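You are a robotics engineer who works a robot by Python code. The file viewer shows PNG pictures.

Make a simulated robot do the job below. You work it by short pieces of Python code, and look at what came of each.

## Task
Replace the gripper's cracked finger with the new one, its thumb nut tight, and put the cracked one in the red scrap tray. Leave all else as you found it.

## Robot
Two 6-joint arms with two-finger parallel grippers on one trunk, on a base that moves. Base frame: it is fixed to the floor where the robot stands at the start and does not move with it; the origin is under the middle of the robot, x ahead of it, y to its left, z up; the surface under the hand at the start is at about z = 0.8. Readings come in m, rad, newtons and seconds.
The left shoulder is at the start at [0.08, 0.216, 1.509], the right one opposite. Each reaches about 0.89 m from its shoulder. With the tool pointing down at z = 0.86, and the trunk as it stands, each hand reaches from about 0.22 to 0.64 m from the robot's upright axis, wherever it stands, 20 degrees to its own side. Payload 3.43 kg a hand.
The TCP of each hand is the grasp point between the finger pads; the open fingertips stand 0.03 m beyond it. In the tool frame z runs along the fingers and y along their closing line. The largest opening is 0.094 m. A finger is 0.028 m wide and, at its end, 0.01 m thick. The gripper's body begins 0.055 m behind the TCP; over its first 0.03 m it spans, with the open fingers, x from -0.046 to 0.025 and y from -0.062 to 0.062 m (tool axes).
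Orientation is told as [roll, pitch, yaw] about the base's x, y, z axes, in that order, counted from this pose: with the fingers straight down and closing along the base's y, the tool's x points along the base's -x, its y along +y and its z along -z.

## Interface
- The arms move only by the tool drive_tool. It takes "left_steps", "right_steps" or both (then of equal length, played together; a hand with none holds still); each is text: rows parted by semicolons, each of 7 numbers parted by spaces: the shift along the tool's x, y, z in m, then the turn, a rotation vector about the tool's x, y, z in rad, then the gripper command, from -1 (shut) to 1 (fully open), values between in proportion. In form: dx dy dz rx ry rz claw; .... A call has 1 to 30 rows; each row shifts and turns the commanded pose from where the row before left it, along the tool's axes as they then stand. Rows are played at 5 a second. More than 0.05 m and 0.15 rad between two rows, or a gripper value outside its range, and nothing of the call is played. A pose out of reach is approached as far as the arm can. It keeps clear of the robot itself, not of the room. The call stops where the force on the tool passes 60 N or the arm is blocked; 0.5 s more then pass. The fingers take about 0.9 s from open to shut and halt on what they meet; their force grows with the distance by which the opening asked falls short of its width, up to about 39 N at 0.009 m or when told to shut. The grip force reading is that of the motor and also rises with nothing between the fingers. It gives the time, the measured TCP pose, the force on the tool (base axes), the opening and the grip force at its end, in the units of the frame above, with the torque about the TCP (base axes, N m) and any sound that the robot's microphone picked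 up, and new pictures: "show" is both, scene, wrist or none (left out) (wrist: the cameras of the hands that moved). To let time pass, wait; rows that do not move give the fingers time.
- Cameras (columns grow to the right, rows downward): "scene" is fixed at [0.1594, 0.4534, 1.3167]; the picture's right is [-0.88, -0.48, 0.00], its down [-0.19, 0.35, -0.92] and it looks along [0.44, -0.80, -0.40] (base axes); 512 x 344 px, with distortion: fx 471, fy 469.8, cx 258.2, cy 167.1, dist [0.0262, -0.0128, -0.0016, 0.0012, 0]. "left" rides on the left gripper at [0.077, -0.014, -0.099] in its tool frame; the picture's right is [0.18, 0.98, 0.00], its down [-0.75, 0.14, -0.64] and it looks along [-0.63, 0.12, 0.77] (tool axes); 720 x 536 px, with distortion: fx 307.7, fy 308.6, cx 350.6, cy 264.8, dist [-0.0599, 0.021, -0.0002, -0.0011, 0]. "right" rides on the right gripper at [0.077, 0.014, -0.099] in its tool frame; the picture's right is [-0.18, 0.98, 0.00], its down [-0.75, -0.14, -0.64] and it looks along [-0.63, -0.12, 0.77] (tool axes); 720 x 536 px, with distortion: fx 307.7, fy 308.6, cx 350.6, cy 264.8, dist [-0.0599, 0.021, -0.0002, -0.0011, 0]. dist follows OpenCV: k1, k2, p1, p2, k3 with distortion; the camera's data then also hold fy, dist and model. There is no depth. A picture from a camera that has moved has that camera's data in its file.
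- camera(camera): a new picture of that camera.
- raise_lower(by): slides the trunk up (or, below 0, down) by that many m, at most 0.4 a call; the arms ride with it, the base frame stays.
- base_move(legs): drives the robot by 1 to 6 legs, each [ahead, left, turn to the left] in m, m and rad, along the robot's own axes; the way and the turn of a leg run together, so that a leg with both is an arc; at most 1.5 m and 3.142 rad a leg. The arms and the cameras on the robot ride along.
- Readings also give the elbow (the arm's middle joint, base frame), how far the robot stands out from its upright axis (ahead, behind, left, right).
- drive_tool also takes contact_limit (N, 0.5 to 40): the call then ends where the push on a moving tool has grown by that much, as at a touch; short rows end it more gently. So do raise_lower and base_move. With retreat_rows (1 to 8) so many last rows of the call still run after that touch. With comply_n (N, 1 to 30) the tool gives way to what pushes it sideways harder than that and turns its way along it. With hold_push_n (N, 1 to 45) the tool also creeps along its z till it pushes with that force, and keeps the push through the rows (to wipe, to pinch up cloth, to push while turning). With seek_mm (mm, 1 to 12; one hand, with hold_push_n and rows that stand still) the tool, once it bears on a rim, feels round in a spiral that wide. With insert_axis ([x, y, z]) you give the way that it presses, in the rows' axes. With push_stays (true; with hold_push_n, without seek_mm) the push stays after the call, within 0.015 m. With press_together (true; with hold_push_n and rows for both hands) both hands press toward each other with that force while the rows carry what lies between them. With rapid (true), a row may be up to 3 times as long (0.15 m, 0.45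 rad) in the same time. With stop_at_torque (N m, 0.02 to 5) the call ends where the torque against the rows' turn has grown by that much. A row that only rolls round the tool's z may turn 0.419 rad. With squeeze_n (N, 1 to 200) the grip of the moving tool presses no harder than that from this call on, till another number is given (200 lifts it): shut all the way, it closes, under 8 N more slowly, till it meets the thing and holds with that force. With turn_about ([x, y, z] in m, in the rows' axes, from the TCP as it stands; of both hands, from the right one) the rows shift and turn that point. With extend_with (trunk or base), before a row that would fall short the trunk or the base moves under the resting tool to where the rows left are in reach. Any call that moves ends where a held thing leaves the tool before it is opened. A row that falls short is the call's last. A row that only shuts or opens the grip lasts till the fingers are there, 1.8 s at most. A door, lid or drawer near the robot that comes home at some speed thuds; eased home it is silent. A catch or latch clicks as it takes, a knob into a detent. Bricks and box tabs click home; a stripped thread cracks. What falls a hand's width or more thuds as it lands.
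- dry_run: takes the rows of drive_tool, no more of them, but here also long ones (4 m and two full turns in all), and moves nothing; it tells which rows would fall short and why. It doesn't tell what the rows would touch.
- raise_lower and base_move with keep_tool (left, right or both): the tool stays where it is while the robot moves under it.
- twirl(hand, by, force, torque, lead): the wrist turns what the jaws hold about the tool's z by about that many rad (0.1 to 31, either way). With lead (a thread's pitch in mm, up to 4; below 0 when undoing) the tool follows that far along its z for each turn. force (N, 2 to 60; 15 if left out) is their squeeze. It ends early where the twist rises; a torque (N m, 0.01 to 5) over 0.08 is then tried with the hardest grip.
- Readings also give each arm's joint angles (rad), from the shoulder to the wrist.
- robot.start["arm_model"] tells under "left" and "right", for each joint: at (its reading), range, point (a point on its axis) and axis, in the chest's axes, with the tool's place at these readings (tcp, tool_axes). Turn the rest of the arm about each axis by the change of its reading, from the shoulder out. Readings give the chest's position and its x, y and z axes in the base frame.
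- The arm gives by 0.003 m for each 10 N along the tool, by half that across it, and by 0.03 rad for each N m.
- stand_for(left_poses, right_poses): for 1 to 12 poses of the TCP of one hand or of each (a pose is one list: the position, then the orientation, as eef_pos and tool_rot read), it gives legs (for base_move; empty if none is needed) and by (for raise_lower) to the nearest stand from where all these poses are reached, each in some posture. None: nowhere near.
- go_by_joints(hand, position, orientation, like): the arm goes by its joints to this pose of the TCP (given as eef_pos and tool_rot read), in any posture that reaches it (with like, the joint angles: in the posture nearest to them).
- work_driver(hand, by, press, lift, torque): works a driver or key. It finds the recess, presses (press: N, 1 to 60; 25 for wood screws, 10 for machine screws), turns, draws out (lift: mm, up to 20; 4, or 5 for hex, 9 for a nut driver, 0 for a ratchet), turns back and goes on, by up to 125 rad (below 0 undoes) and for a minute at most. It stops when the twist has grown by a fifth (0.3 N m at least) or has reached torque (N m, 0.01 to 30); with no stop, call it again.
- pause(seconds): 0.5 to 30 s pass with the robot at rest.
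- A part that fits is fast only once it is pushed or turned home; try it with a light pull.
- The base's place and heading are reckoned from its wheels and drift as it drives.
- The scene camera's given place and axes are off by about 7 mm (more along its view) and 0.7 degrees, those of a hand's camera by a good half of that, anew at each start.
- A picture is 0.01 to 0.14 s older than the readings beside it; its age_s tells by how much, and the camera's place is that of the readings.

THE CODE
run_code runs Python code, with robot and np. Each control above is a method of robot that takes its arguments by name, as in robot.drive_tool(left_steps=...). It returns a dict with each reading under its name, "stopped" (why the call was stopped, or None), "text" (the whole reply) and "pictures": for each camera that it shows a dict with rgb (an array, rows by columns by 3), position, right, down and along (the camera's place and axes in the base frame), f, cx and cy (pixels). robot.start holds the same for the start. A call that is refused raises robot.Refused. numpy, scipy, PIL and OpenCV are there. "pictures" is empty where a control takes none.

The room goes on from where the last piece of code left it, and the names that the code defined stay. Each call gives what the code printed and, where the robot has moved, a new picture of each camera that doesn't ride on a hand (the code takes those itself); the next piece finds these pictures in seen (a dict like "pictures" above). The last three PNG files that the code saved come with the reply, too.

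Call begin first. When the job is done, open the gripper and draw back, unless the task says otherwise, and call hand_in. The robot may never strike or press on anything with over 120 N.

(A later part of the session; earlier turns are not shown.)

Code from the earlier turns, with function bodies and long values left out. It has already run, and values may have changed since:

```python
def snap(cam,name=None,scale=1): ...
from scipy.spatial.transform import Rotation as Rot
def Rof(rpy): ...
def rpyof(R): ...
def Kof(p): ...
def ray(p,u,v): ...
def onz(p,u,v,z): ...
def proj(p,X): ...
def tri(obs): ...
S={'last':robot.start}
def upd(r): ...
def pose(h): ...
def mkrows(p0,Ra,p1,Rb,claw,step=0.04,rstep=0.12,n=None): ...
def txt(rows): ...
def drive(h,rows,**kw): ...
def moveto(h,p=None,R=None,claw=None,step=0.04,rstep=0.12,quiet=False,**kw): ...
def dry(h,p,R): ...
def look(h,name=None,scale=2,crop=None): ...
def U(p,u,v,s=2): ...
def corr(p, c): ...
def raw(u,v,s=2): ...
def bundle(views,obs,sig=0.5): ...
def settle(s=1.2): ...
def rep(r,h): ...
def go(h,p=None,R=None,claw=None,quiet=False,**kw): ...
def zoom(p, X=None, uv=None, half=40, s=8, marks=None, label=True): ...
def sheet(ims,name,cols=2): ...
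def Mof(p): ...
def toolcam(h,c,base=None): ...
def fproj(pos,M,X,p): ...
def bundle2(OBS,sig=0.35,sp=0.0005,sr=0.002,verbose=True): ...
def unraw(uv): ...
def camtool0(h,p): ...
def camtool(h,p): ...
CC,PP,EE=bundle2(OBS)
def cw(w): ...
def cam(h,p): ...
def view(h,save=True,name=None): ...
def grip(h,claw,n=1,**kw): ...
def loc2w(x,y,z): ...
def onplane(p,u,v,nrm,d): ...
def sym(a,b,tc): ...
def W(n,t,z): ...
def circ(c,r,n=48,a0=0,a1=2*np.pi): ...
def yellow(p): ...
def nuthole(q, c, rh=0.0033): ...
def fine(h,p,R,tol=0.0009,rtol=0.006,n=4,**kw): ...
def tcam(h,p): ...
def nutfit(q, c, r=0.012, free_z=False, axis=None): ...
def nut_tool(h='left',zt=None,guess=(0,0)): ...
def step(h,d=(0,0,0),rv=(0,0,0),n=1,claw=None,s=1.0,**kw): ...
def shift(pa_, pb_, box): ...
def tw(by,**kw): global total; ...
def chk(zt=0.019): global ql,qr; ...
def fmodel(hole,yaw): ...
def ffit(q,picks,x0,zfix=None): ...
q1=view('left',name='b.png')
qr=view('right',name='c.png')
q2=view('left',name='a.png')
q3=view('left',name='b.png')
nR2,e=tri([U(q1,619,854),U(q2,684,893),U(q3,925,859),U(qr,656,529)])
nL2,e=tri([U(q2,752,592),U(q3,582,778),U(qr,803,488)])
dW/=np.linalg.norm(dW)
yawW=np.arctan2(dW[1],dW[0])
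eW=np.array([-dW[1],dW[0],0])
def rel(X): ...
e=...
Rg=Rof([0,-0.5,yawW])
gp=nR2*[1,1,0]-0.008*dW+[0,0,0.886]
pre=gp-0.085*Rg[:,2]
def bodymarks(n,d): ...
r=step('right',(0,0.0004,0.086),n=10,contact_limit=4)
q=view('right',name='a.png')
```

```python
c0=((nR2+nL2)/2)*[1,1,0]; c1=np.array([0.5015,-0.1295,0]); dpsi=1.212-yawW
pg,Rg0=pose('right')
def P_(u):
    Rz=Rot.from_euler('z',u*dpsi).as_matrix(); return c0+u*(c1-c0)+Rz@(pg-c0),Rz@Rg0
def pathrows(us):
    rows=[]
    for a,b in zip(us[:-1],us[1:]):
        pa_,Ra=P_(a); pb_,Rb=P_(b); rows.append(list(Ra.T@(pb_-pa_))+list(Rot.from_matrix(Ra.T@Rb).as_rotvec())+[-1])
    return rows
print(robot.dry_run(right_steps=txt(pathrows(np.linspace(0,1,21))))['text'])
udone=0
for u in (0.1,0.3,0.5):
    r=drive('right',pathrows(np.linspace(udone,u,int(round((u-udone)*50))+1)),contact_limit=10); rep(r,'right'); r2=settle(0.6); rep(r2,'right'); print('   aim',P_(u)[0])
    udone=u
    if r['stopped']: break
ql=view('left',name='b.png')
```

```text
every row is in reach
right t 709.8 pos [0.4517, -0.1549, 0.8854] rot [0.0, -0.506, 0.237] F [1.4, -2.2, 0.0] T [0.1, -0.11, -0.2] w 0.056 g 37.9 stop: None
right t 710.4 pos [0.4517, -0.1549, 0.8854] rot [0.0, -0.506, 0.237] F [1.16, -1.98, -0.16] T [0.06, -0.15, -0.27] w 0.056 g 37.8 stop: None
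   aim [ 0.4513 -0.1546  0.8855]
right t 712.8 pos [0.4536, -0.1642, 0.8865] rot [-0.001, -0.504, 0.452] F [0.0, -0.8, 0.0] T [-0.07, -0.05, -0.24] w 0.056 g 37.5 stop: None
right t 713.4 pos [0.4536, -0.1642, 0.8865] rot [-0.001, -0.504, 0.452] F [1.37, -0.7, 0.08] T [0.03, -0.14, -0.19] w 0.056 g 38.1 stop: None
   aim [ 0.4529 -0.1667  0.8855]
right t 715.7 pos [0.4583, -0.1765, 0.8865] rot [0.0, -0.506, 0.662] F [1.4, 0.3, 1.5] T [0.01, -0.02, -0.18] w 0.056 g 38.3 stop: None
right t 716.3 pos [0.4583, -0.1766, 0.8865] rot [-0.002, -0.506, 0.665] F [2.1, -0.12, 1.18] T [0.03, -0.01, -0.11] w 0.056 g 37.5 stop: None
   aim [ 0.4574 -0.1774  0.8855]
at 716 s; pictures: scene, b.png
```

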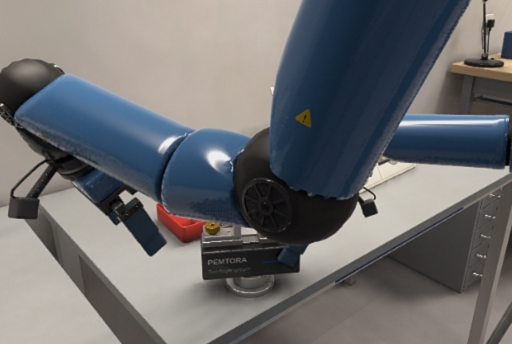

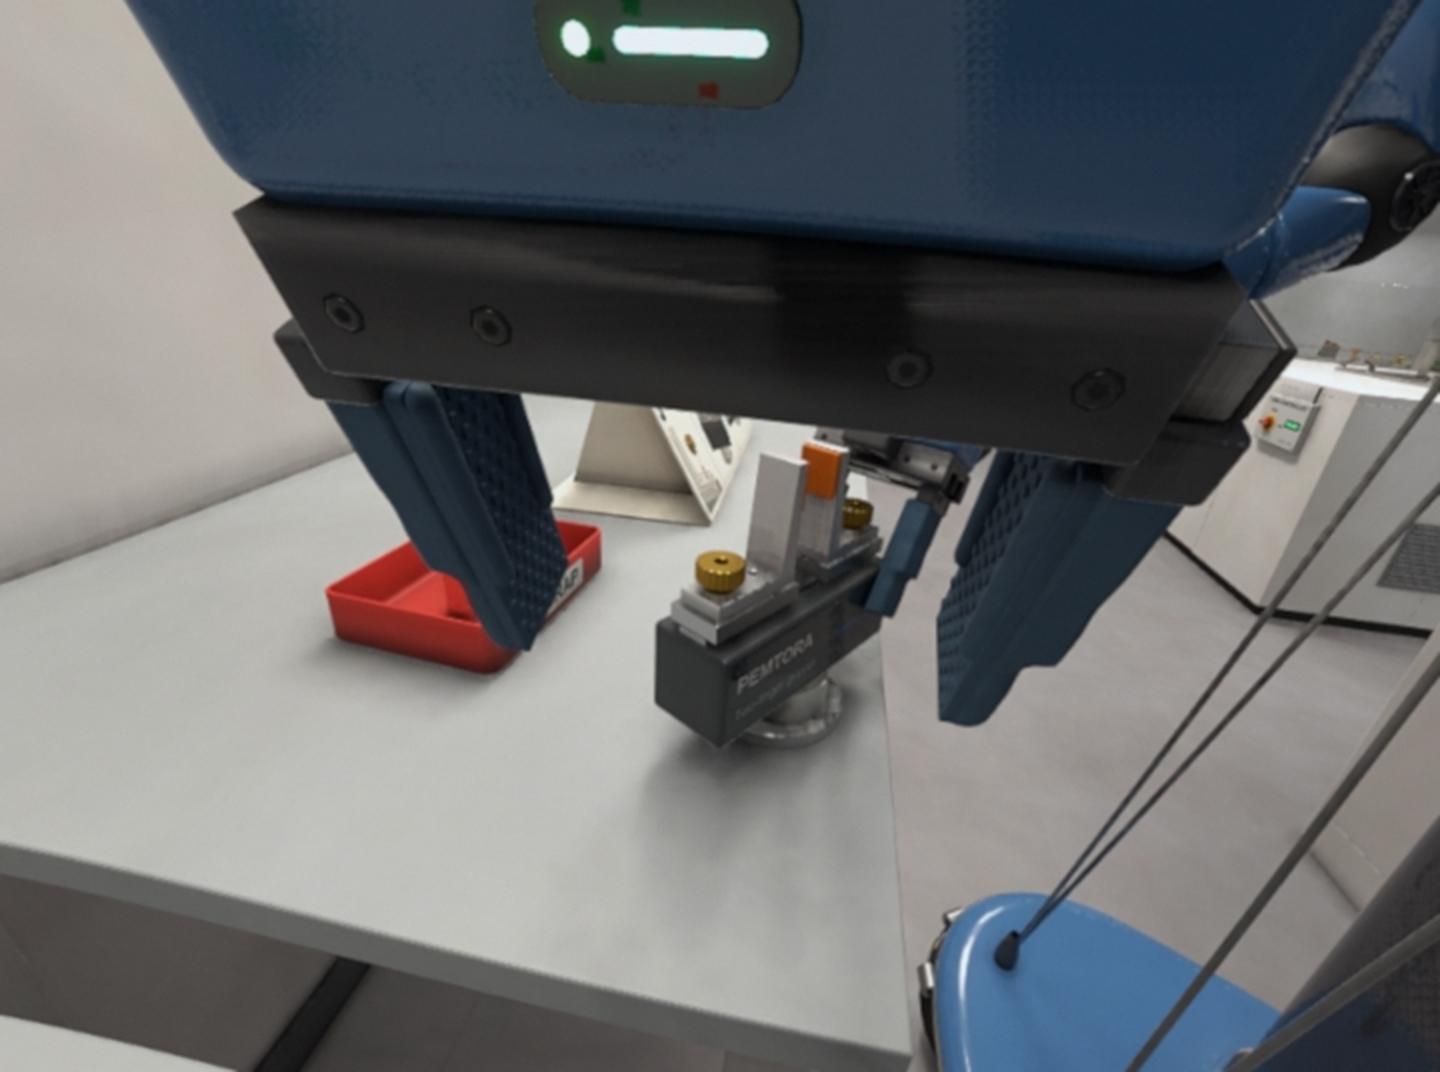

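```python
for u in (0.75,1.0):
    r=drive('right',pathrows(np.linspace(udone,u,14)),contact_limit=10); rep(r,'right'); r2=settle(0.6); rep(r2,'right'); print('   aim',P_(u)[0])
    udone=u
    if r['stopped']: break
ql=view('left',False)
nRt=c1-0.0617*np.array([np.cos(1.212),np.sin(1.212),0]); 
sheet([zoom(ql,c1+[0,0,0.88],half=120,s=4,marks=bodymarks(nRt,np.array([np.cos(1.212),np.sin(1.212),0])),label=False)],'z.png',1)
```

```text
right t 719.4 pos [0.4671, -0.1872, 0.885] rot [0.0, -0.504, 0.937] F [1.9, -2.2, 0.8] T [0.09, -0.02, -0.2] w 0.056 g 38.2 stop: None
right t 720.0 pos [0.4671, -0.1872, 0.885] rot [0.0, -0.504, 0.937] F [1.44, -1.54, -0.28] T [0.0, 0.04, -0.19] w 0.056 g 38.3 stop: None
   aim [ 0.4663 -0.1879  0.8855]
right t 723.1 pos [0.4784, -0.1917, 0.8853] rot [-0.002, -0.501, 1.201] F [0.1, -0.3, 1.7] T [-0.09, -0.17, -0.13] w 0.056 g 38.1 stop: None
right t 723.7 pos [0.4786, -0.1918, 0.8853] rot [-0.001, -0.502, 1.204] F [0.28, 0.29, 1.65] T [-0.03, 0.1, -0.15] w 0.056 g 38.2 stop: None
   aim [ 0.4781 -0.1943  0.8855]
at 724 s; pictures: scene, z.png
```

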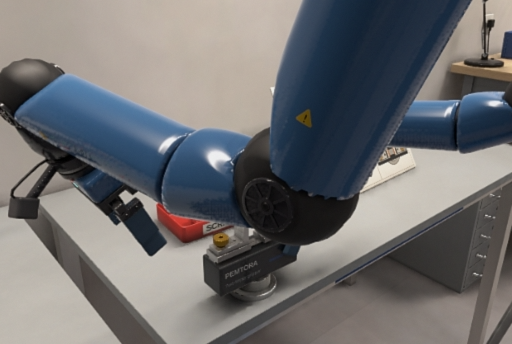

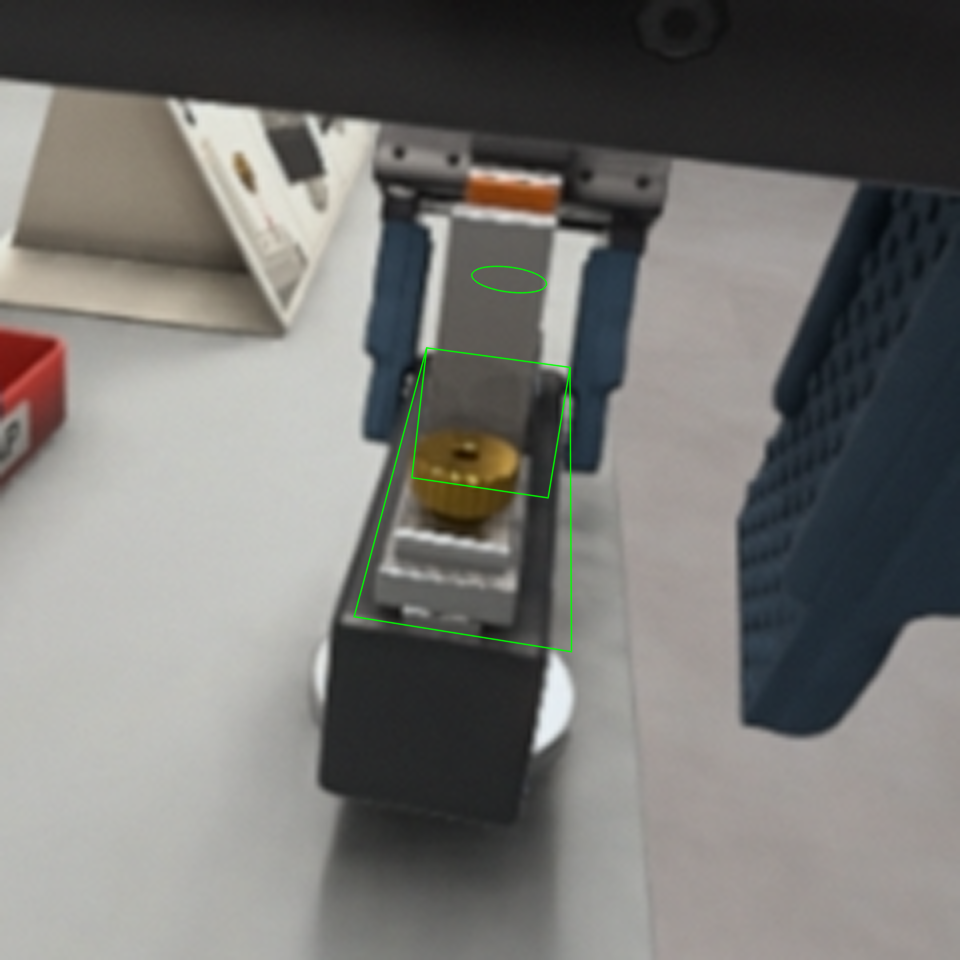

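```python
r=step('right',rv=(0,0,0.0)); 
grip('right',-1,squeeze_n=8)
grip('right',cw(0.078),squeeze_n=200)
r=step('right',(0,0,-0.09),n=9,contact_limit=5); rep(r,'right')
go('right',W(0.515,-0.03,1.04),Rof([0,0,1.21]),claw=cw(0.06))
qa=view('right',name='a.png'); ql=view('left',name='b.png')
```

```text
right t 726.4 pos [0.4787, -0.1919, 0.8853] rot [-0.002, -0.499, 1.209] F [0.29, 0.43, 1.12] T [-0.01, -0.07, 0.03] w 0.0567 g 9.0 stop: None
right t 728.2 pos [0.478, -0.1937, 0.8844] rot [-0.002, -0.499, 1.209] F [-0.01, 0.16, -0.09] T [-0.01, 0.0, 0.02] w 0.0786 g 0.1 stop: None
right t 733.2 pos [0.4644, -0.2315, 0.9656] rot [-0.002, -0.499, 1.209] F [0.01, -0.13, -0.12] T [0.0, 0.01, 0.02] w 0.0786 g 0.1 stop: None
right t 736.0 pos [0.469, -0.2117, 1.0401] rot [-0.001, -0.004, 1.208] F [-0.01, -0.03, -0.18] T [0.0, -0.06, -0.03] w 0.0593 g 0.0 stop: None
at 736 s; pictures: scene, a.png, b.png
```

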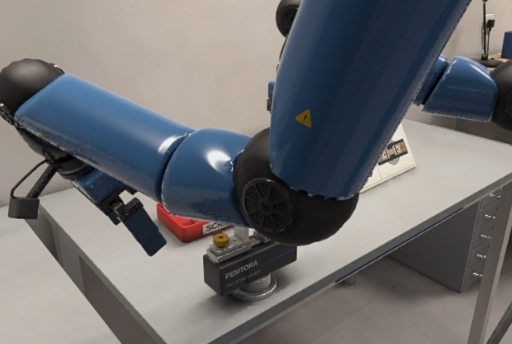

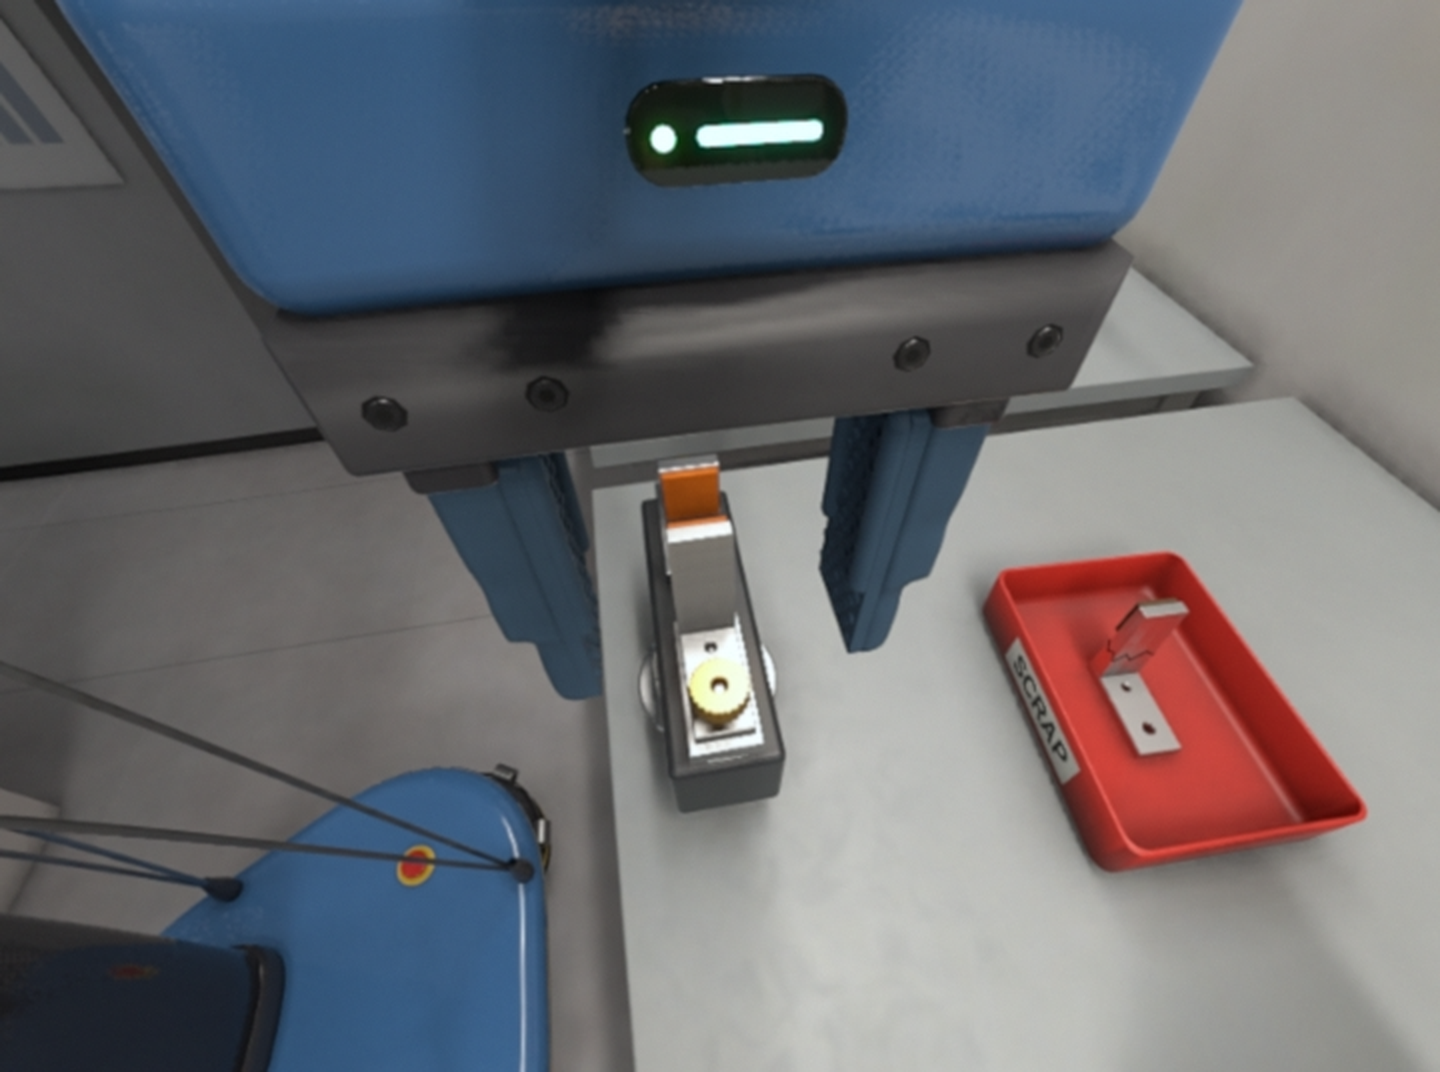

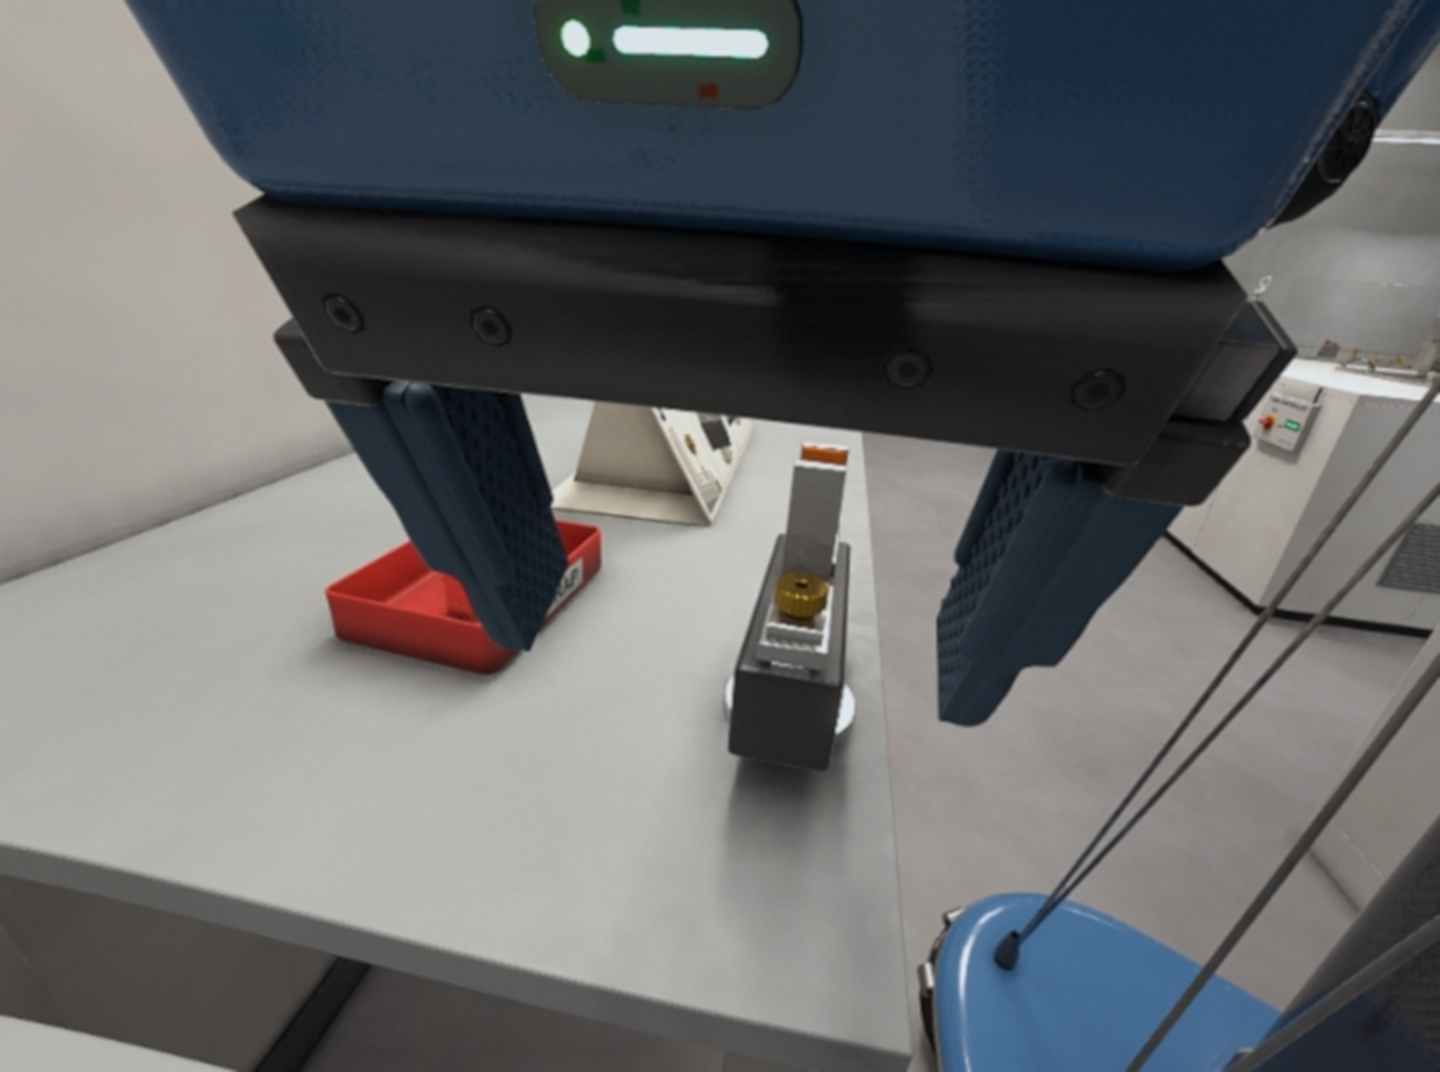

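```python
nR3=onz(*U(qa,719,684),0.9213); nL3=onz(*U(ql,801,584),0.9215); print(nR3,nL3,np.linalg.norm(nL3-nR3))
d3=(nL3-nR3)*[1,1,0]; d3/=np.linalg.norm(d3); yaw3=np.arctan2(d3[1],d3[0]); print(yaw3)
nL3=nR3+0.1235*d3
Rh=Rof([0,-0.5,yaw3-np.pi]); gp=nL3*[1,1,0]+0.008*d3+[0,0,0.885]; pre=gp-0.085*Rh[:,2]; print(gp,pre)
dry('left',pre,Rh)
go('left',pre,Rh,claw=cw(0.08),contact_limit=6)
dry('left',gp,Rh)
q=view('left',False)
sheet([zoom(q,uv=(720,680),half=160,s=4,marks=bodymarks(nL3,-d3),label=False)],'z.png',1)
```

```text
[ 0.4819 -0.1859  0.9213] [ 0.528  -0.0724  0.9215] 0.1224788560912788
1.1846887406203908
[ 0.5314 -0.064   0.885 ] [ 0.5467 -0.0263  0.9596]
every row is in reach
left t 741.6 pos [0.5467, -0.0253, 0.9577] rot [-0.002, -0.492, -1.955] F [-0.08, -0.12, -0.33] T [0.0, 0.0, -0.03] w 0.08 g 0.0 stop: None
every row is in reach
at 742 s; pictures: scene, z.png
```

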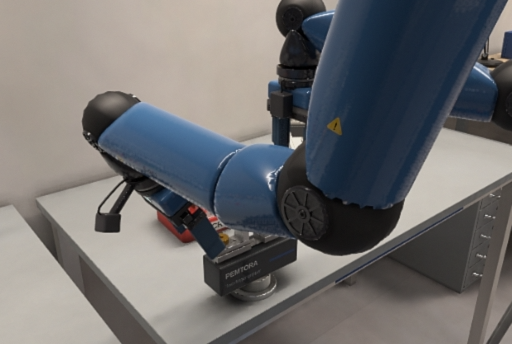

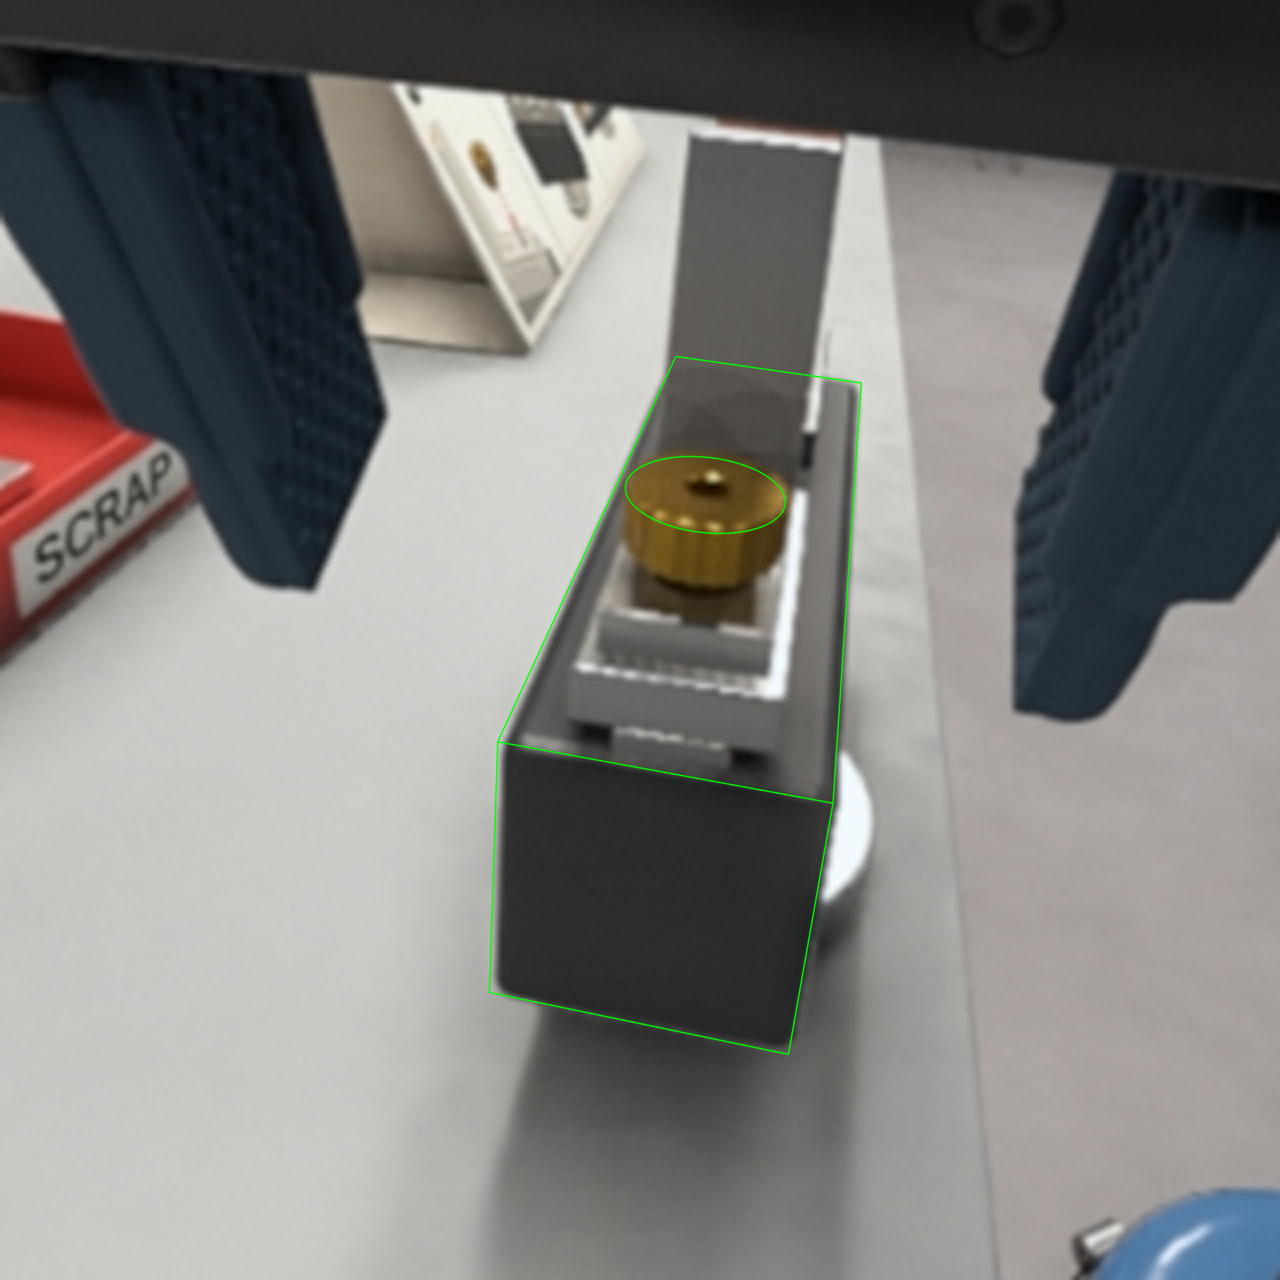

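```python
r=step('left',(0,0,0.084),n=10,contact_limit=4); rep(r,'left')
assert np.linalg.norm(r['left_mean force'])<1.5
grip('left',cw(0.062))
grip('left',-1,squeeze_n=12)
grip('left',-1,squeeze_n=200)
go('right',[nR3[0],nR3[1],0.99],Rof([0,0,1.5]),claw=cw(0.036),contact_limit=5)
q=view('right',False); c,rad=nutfit(q,nR3); print(c,rad)
sheet([zoom(q,nR3,half=90,s=4,marks=[circ(c,0.012)],label=False)],'z.png',1)
```

```text
left t 746.4 pos [0.5315, -0.0629, 0.8846] rot [-0.002, -0.492, -1.955] F [-0.1, -0.08, -0.06] T [-0.01, -0.01, 0.0] w 0.08 g 0.0 stop: None
left t 748.0 pos [0.5297, -0.0626, 0.8849] rot [-0.008, -0.498, -1.951] F [-0.3, -0.33, -0.13] T [-0.01, -0.02, 0.0] w 0.0621 g 0.0 stop: None
left t 749.9 pos [0.5298, -0.0613, 0.8842] rot [-0.002, -0.498, -1.954] F [-0.78, 0.1, 0.95] T [0.05, 0.02, 0.0] w 0.0565 g 11.4 stop: None
left t 751.4 pos [0.5298, -0.0613, 0.8842] rot [-0.002, -0.498, -1.954] F [-0.78, -0.25, 1.18] T [0.03, 0.01, 0.0] w 0.0561 g 38.0 stop: None
right t 755.4 pos [0.4815, -0.1859, 0.9894] rot [0.001, -0.003, 1.498] F [0.0, 0.06, 0.29] T [-0.03, 0.0, 0.0] w 0.0363 g 0.1 stop: None
[ 0.4803 -0.1859  0.9213] 0.011776496530400011
at 755 s; pictures: scene, z.png
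```

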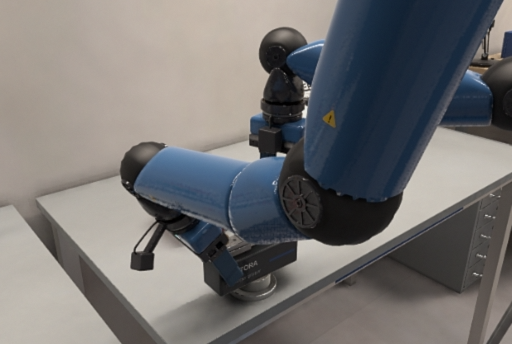

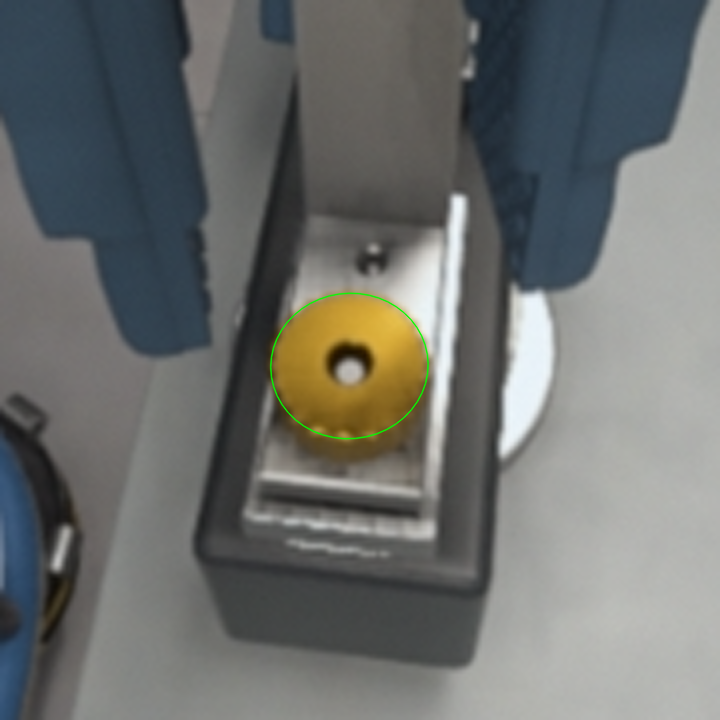

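```python
p0,Ra=pose('right'); dd=Ra.T@(np.array([c[0],c[1],0.9395])-p0); print(dd)
r=step('right',dd,n=8,contact_limit=4); rep(r,'right')
for i in range(2):
    c,rad,q=nut_tool('right',zt=pose('right')[0][2]-0.9213); print(c*1000,rad)
    if np.linalg.norm(c[:2])<0.0007: break
    r=step('right',(c[0],c[1],0)); rep(r,'right')
c,rad,q=nut_tool('right',zt=pose('right')[0][2]-0.9213); print(c*1000,rad)
ql=view('left',False)
sheet([zoom(q,[0,0,0.019],half=90,s=4,marks=[circ([0,0,c[2]],0.012)],label=False),zoom(ql,uv=(735,520),half=90,s=4,label=False)],'z.png',2)
```

```text
[0.0003 0.0011 0.0499]
right t 758.8 pos [0.4817, -0.1865, 0.9396] rot [0.001, -0.003, 1.498] F [-0.23, 0.09, 0.1] T [-0.01, 0.03, -0.03] w 0.0363 g 0.0 stop: None
[ 0.187   0.4113 18.3   ] 0.011490052093124311
[ 0.201   0.4255 18.3   ] 0.011502143755042734
at 759 s; pictures: scene, z.png
```

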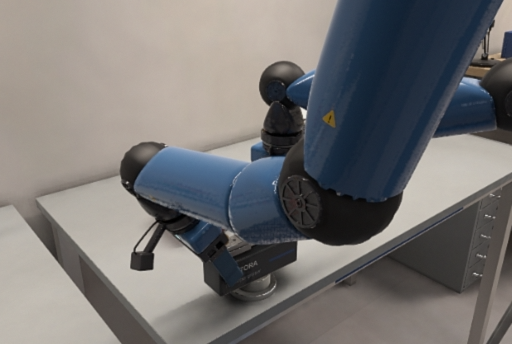

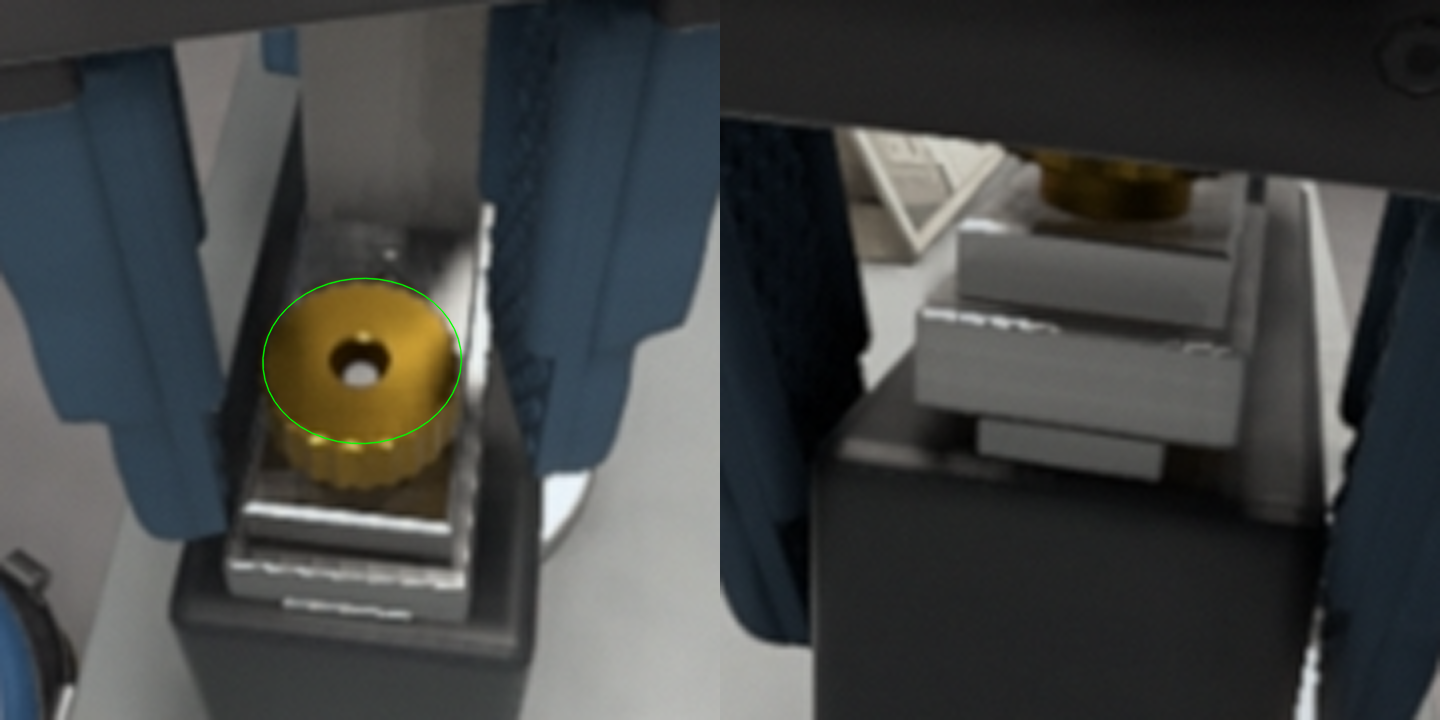

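```python
grip('right',-1,squeeze_n=12); grip('right',-1,squeeze_n=200)
def tq(h='right',n=4):
    T=[];
    for i in range(n): r=settle(0.5); T.append(r[h+'_ft_torque'])
    return np.mean(T,0),r
qa=view('right',False); qla=view('left',False)
T,r=tq(); print(T)
for i in range(10):
    step('right',rv=(0,0,0.025),s=0,stop_at_torque=0.35); T,r=tq(); print(i,r['right_tool_rot'],np.round(T,3),r['right_mean force'],r['left_mean force'],r['left_ft_torque'])
    if T[2]>0.25: break
qb=view('right',False)
sheet([zoom(qa,uv=(725,640),half=72,s=5,label=False),zoom(qb,uv=(725,640),half=72,s=5,label=False)],'z.png',2)
```

```text
right t 761.1 pos [0.4814, -0.1862, 0.9393] rot [-0.003, 0.003, 1.496] F [-0.44, -0.14, 1.06] T [-0.01, 0.08, -0.05] w 0.024 g 9.3 stop: None
right t 762.7 pos [0.4814, -0.1861, 0.9393] rot [-0.001, 0.006, 1.502] F [-0.18, -0.22, 0.67] T [0.06, 0.01, 0.03] w 0.0239 g 36.4 stop: None
[ 0.0275  0.0175 -0.0025]
0 [-0.002, 0.004, 1.482] [0.    0.032 0.053] [-0.4, 0.53, 0.4] [0.16, 1.36, 0.9] [-0.06, -0.38, 0.16]
1 [0.002, 0.003, 1.457] [ 0.005 -0.002 -0.022] [-0.37, -0.08, 0.87] [0.18, 1.62, 1.05] [-0.09, -0.26, 0.15]
2 [0.001, 0.004, 1.43] [-0.015 -0.015  0.06 ] [-1.35, -0.61, -0.38] [1.85, 1.26, 0.48] [0.02, 0.11, -0.01]
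3 [0.002, 0.006, 1.407] [-0.017 -0.02   0.09 ] [-1.21, -0.26, 0.72] [2.0, 1.8, 1.2] [0.13, 0.29, -0.07]
4 [0.002, 0.005, 1.381] [0.002 0.03  0.103] [-1.12, -0.13, 0.14] [2.03, 1.5, 1.32] [0.1, 0.09, 0.02]
5 [0.004, 0.006, 1.36] [0.015 0.01  0.1  ] [-1.67, -0.19, -0.08] [2.18, 1.83, 1.25] [0.03, 0.0, 0.05]
6 [0.006, 0.006, 1.334] [-0.003  0.005  0.088] [-1.3, 0.01, 0.4] [1.77, 1.47, 0.43] [0.19, 0.33, -0.01]
7 [0.001, 0.003, 1.303] [-0.015 -0.048  0.112] [-1.9, -0.69, 1.45] [2.15, 1.54, 0.91] [0.08, 0.16, -0.04]
8 [0.004, 0.002, 1.281] [-0.012  0.005  0.14 ] [-1.91, -0.23, -0.08] [1.84, 1.41, 0.59] [0.01, -0.01, 0.02]
9 [0.004, 0.005, 1.259] [0.02  0.018 0.125] [-1.21, -0.53, -0.11] [2.02, 1.73, 1.16] [0.04, -0.05, 0.0]
at 790 s; pictures: scene, z.png
```

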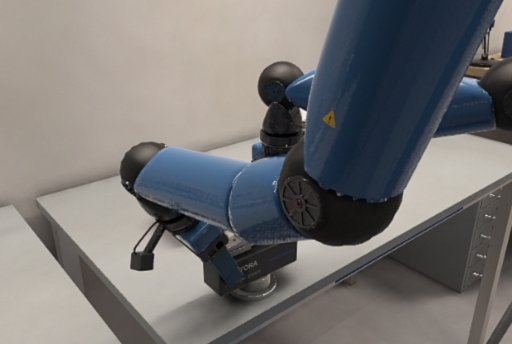

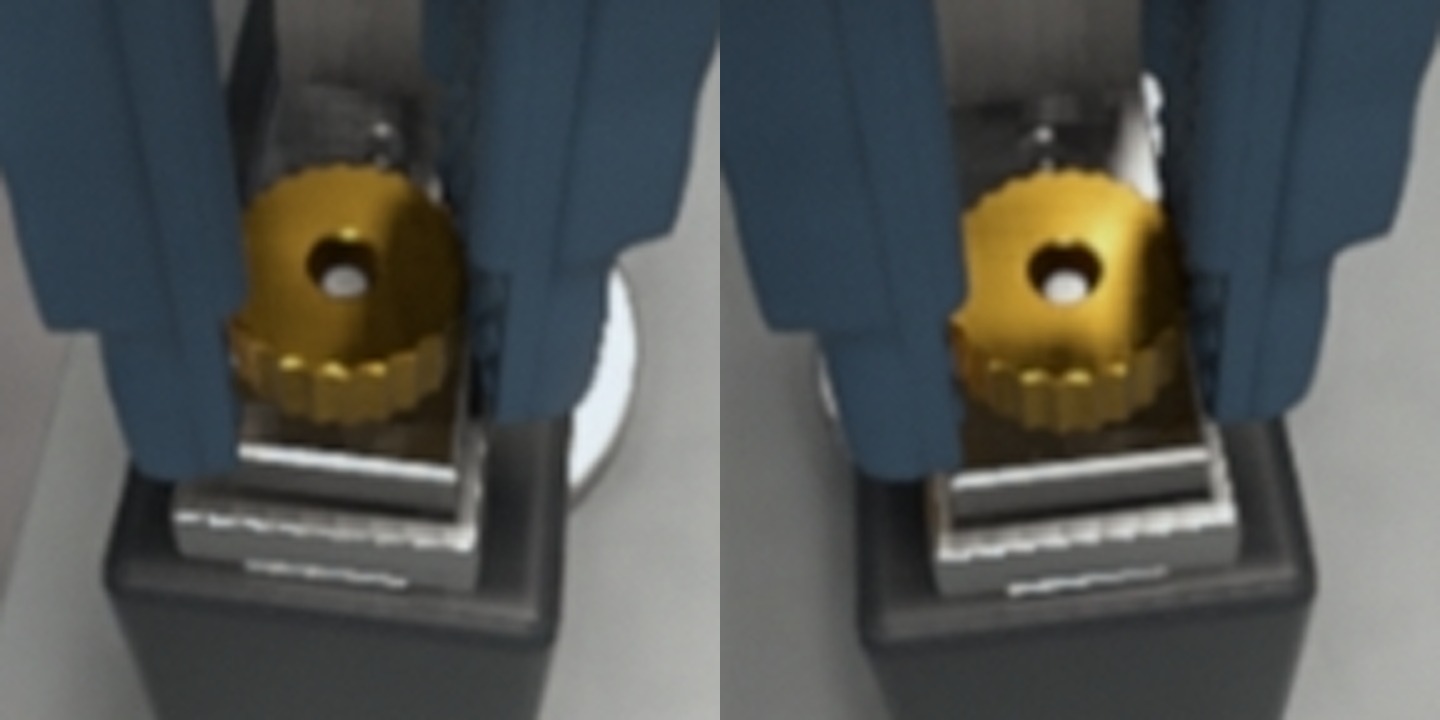

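```python
ims=[zoom(qb,uv=(725,640),half=48,s=5,label=False)]
for i in range(5):
    r=step('right',rv=(0,0,0.15),n=4,s=0,stop_at_torque=0.22); T0=r['right_ft_torque']; st=r['stopped']
    T,r=tq(n=2); print(i,r['right_tool_rot'],T0,np.round(T,3),r['right_mean force'],r['left_mean force'],r['right_width'])
    ims.append(zoom(view('right',False),uv=(725,640),half=48,s=5,label=False))
    if T[2]>0.27 or st: break
sheet(ims,'z.png',3)
```

```text
right t 790.8 pos [0.4828, -0.1852, 0.9391] rot [0.006, 0.006, 1.218] F [-1.1, 0.2, 0.4] T [0.0, 0.07, -0.14] w 0.0233 g 35.5 stop: stopped in row 3 (right hand): the torque grew by the amount asked; the commanded pose is now the measured one
0 [0.005, 0.005, 1.222] [0.0, 0.07, -0.14] [ 0.005 -0.045 -0.07 ] [0.68, -0.06, 0.62] [-0.8, -0.08, 0.71] 0.0233
at 792 s; pictures: scene, z.png
```

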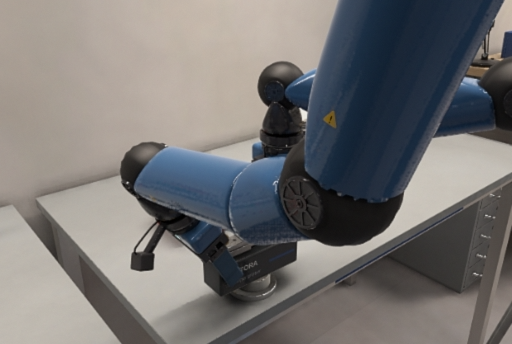

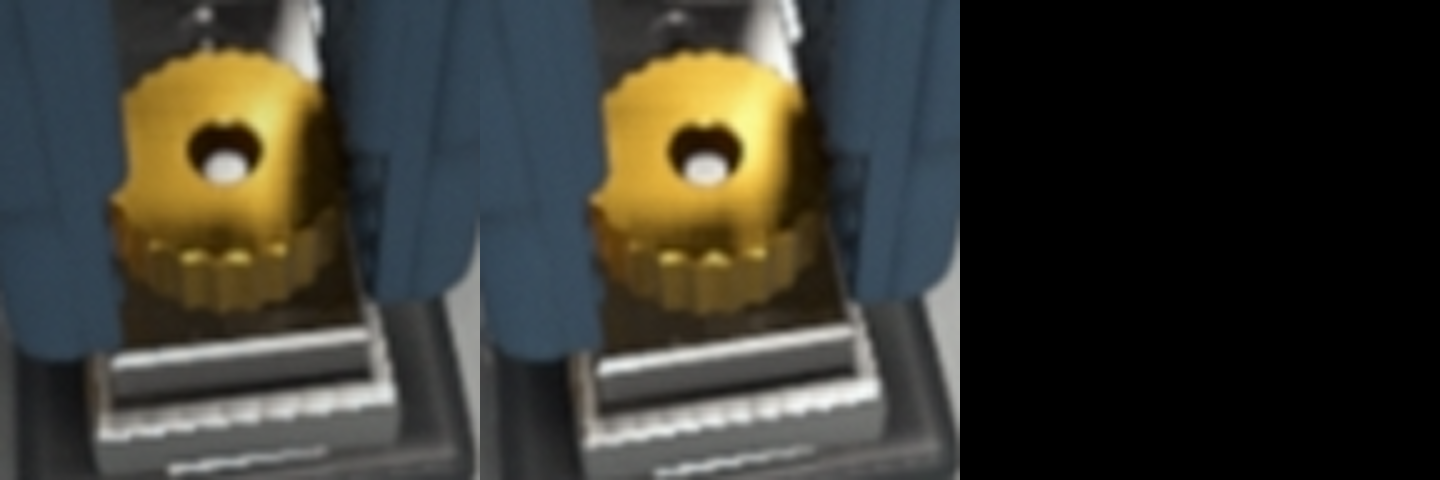

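```python
ims=[zoom(view('right',False),uv=(725,640),half=48,s=5,label=False)]
for i in range(12):
    r=step('right',rv=(0,0,0.02),s=0); T0=r['right_ft_torque']
    T,r=tq(n=2); print(i,r['right_tool_rot'],T0,np.round(T,3),r['right_mean force'],r['left_mean force'],r['right_width'])
    if i%3==2 or T[2]>0.28: ims.append(zoom(view('right',False),uv=(725,640),half=48,s=5,label=False))
    if T[2]>0.28: break
sheet(ims,'z.png',3)
```

```text
0 [0.004, 0.001, 1.207] [-0.03, -0.05, 0.19] [-0.01   0.01   0.155] [-1.33, 0.87, -0.51] [-0.03, -0.07, 1.57] 0.0233
1 [0.002, 0.005, 1.19] [0.0, 0.0, 0.31] [-0.005  0.02   0.15 ] [-0.89, 0.11, -0.37] [0.91, -0.28, 1.34] 0.0233
2 [0.005, 0.003, 1.171] [-0.02, -0.01, 0.31] [-0.035 -0.04   0.195] [-0.93, 0.73, -3.15] [0.29, 0.42, 1.48] 0.0233
3 [0.004, 0.005, 1.153] [0.04, -0.02, 0.32] [ 0.    -0.03   0.155] [-1.12, 0.3, -0.7] [1.07, 0.06, 1.11] 0.0233
4 [0.004, 0.003, 1.129] [-0.01, -0.05, 0.34] [ 0.015 -0.02   0.195] [-1.3, 0.98, -3.23] [0.63, 0.49, 1.68] 0.0233
5 [0.002, 0.005, 1.112] [0.0, -0.02, 0.36] [-0.005 -0.01   0.19 ] [0.4, 2.44, -4.16] [0.14, -1.13, 2.04] 0.0233
6 [0.001, 0.005, 1.089] [-0.02, -0.03, 0.29] [-0.025 -0.055  0.19 ] [-1.04, 0.88, -3.21] [0.61, -0.53, 1.06] 0.0233
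7 [0.001, 0.006, 1.073] [-0.03, -0.04, 0.35] [-0.005  0.01   0.195] [-0.92, 0.79, -3.53] [0.49, -0.39, 1.94] 0.0233
8 [0.0, 0.004, 1.05] [0.03, -0.06, 0.3] [-0.005 -0.035  0.185] [0.42, 2.9, -3.7] [-0.08, -0.79, 1.78] 0.0234
9 [0.002, 0.001, 1.028] [0.03, -0.06, 0.35] [ 0.02 -0.06  0.17] [0.8, 2.38, -1.0] [0.5, -1.76, 2.17] 0.0234
10 [0.002, 0.011, 1.01] [-0.01, -0.1, 0.33] [-0.025 -0.095  0.19 ] [-1.02, 0.7, -0.32] [0.93, -0.24, 1.11] 0.0234
11 [0.001, 0.009, 0.994] [0.01, -0.04, 0.27] [ 0.01  -0.005  0.175] [1.27, 2.39, -0.67] [0.41, -1.18, 2.24] 0.0234
at 810 s; pictures: scene, z.png
```

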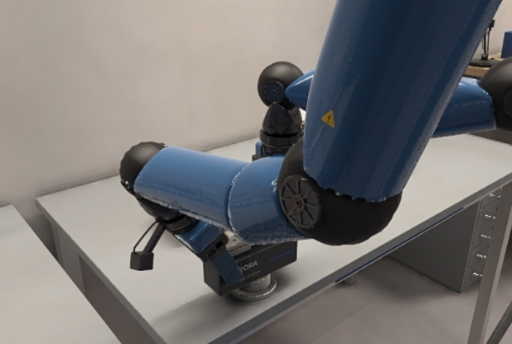

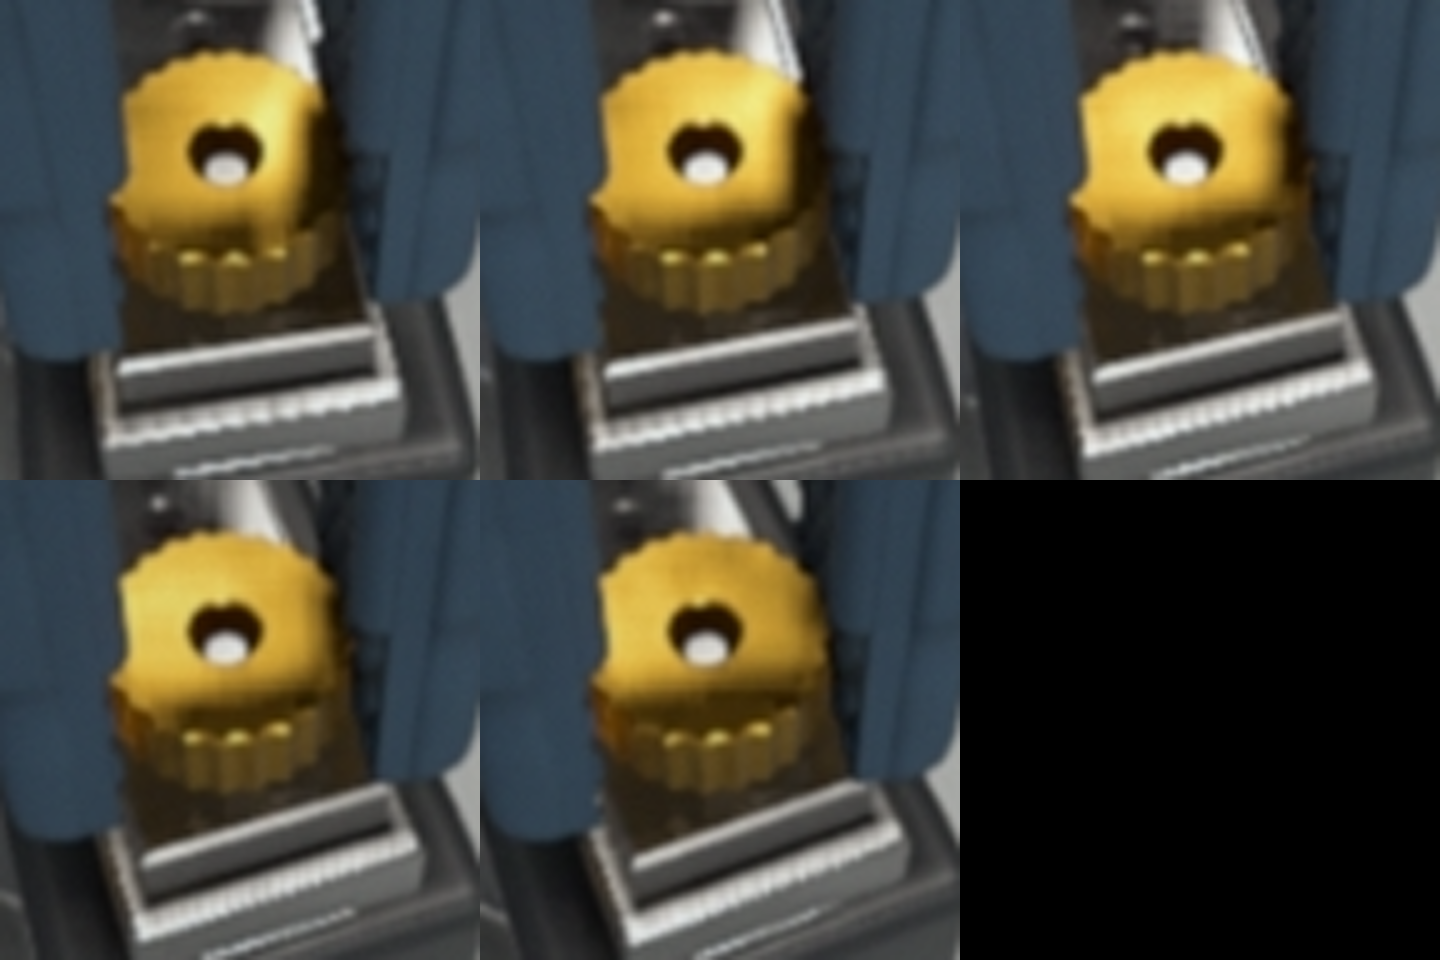

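```python
print([l for l in S['last']['text'].split('\n') if not any(l.startswith(k) for k in robot.start)])
qa=view('right',False)
grip('right',cw(0.036))
qb=view('right',False)
r=step('right',(0,0,-0.075),n=10,contact_limit=4); rep(r,'right')
go('right',W(0.50,-0.13,1.02),Rof([0,-0.2,1.19]),claw=1.0,quiet=True)
# low side view of the nut while the body is still held
go('right',W(0.52,-0.085,0.925),Rof([0,-0.6,1.19]),contact_limit=5)
qr=view('right',name='a.png')
sheet([zoom(qa,uv=(725,640),half=48,s=5,label=False),zoom(qb,uv=(725,640),half=48,s=5,label=False)],'z.png',2)
```

```text
['left_mean force: [0.41, -1.18, 2.24]', 'right_mean force: [1.27, 2.39, -0.67]']
right t 812.3 pos [0.4819, -0.1864, 0.94] rot [0.0, 0.007, 0.983] F [-0.1, 0.1, -0.05] T [0.0, 0.01, 0.02] w 0.0366 g 0.1 stop: None
right t 816.7 pos [0.4808, -0.1852, 1.0138] rot [0.0, 0.007, 0.983] F [-0.01, 0.21, -0.2] T [0.03, 0.01, 0.0] w 0.0366 g 0.0 stop: None
right t 824.9 pos [0.4583, -0.2628, 0.9238] rot [0.003, -0.599, 1.189] F [0.25, -0.11, -0.05] T [-0.01, 0.02, 0.02] w 0.0942 g 0.1 stop: None
at 825 s; pictures: scene, a.png, z.png
```

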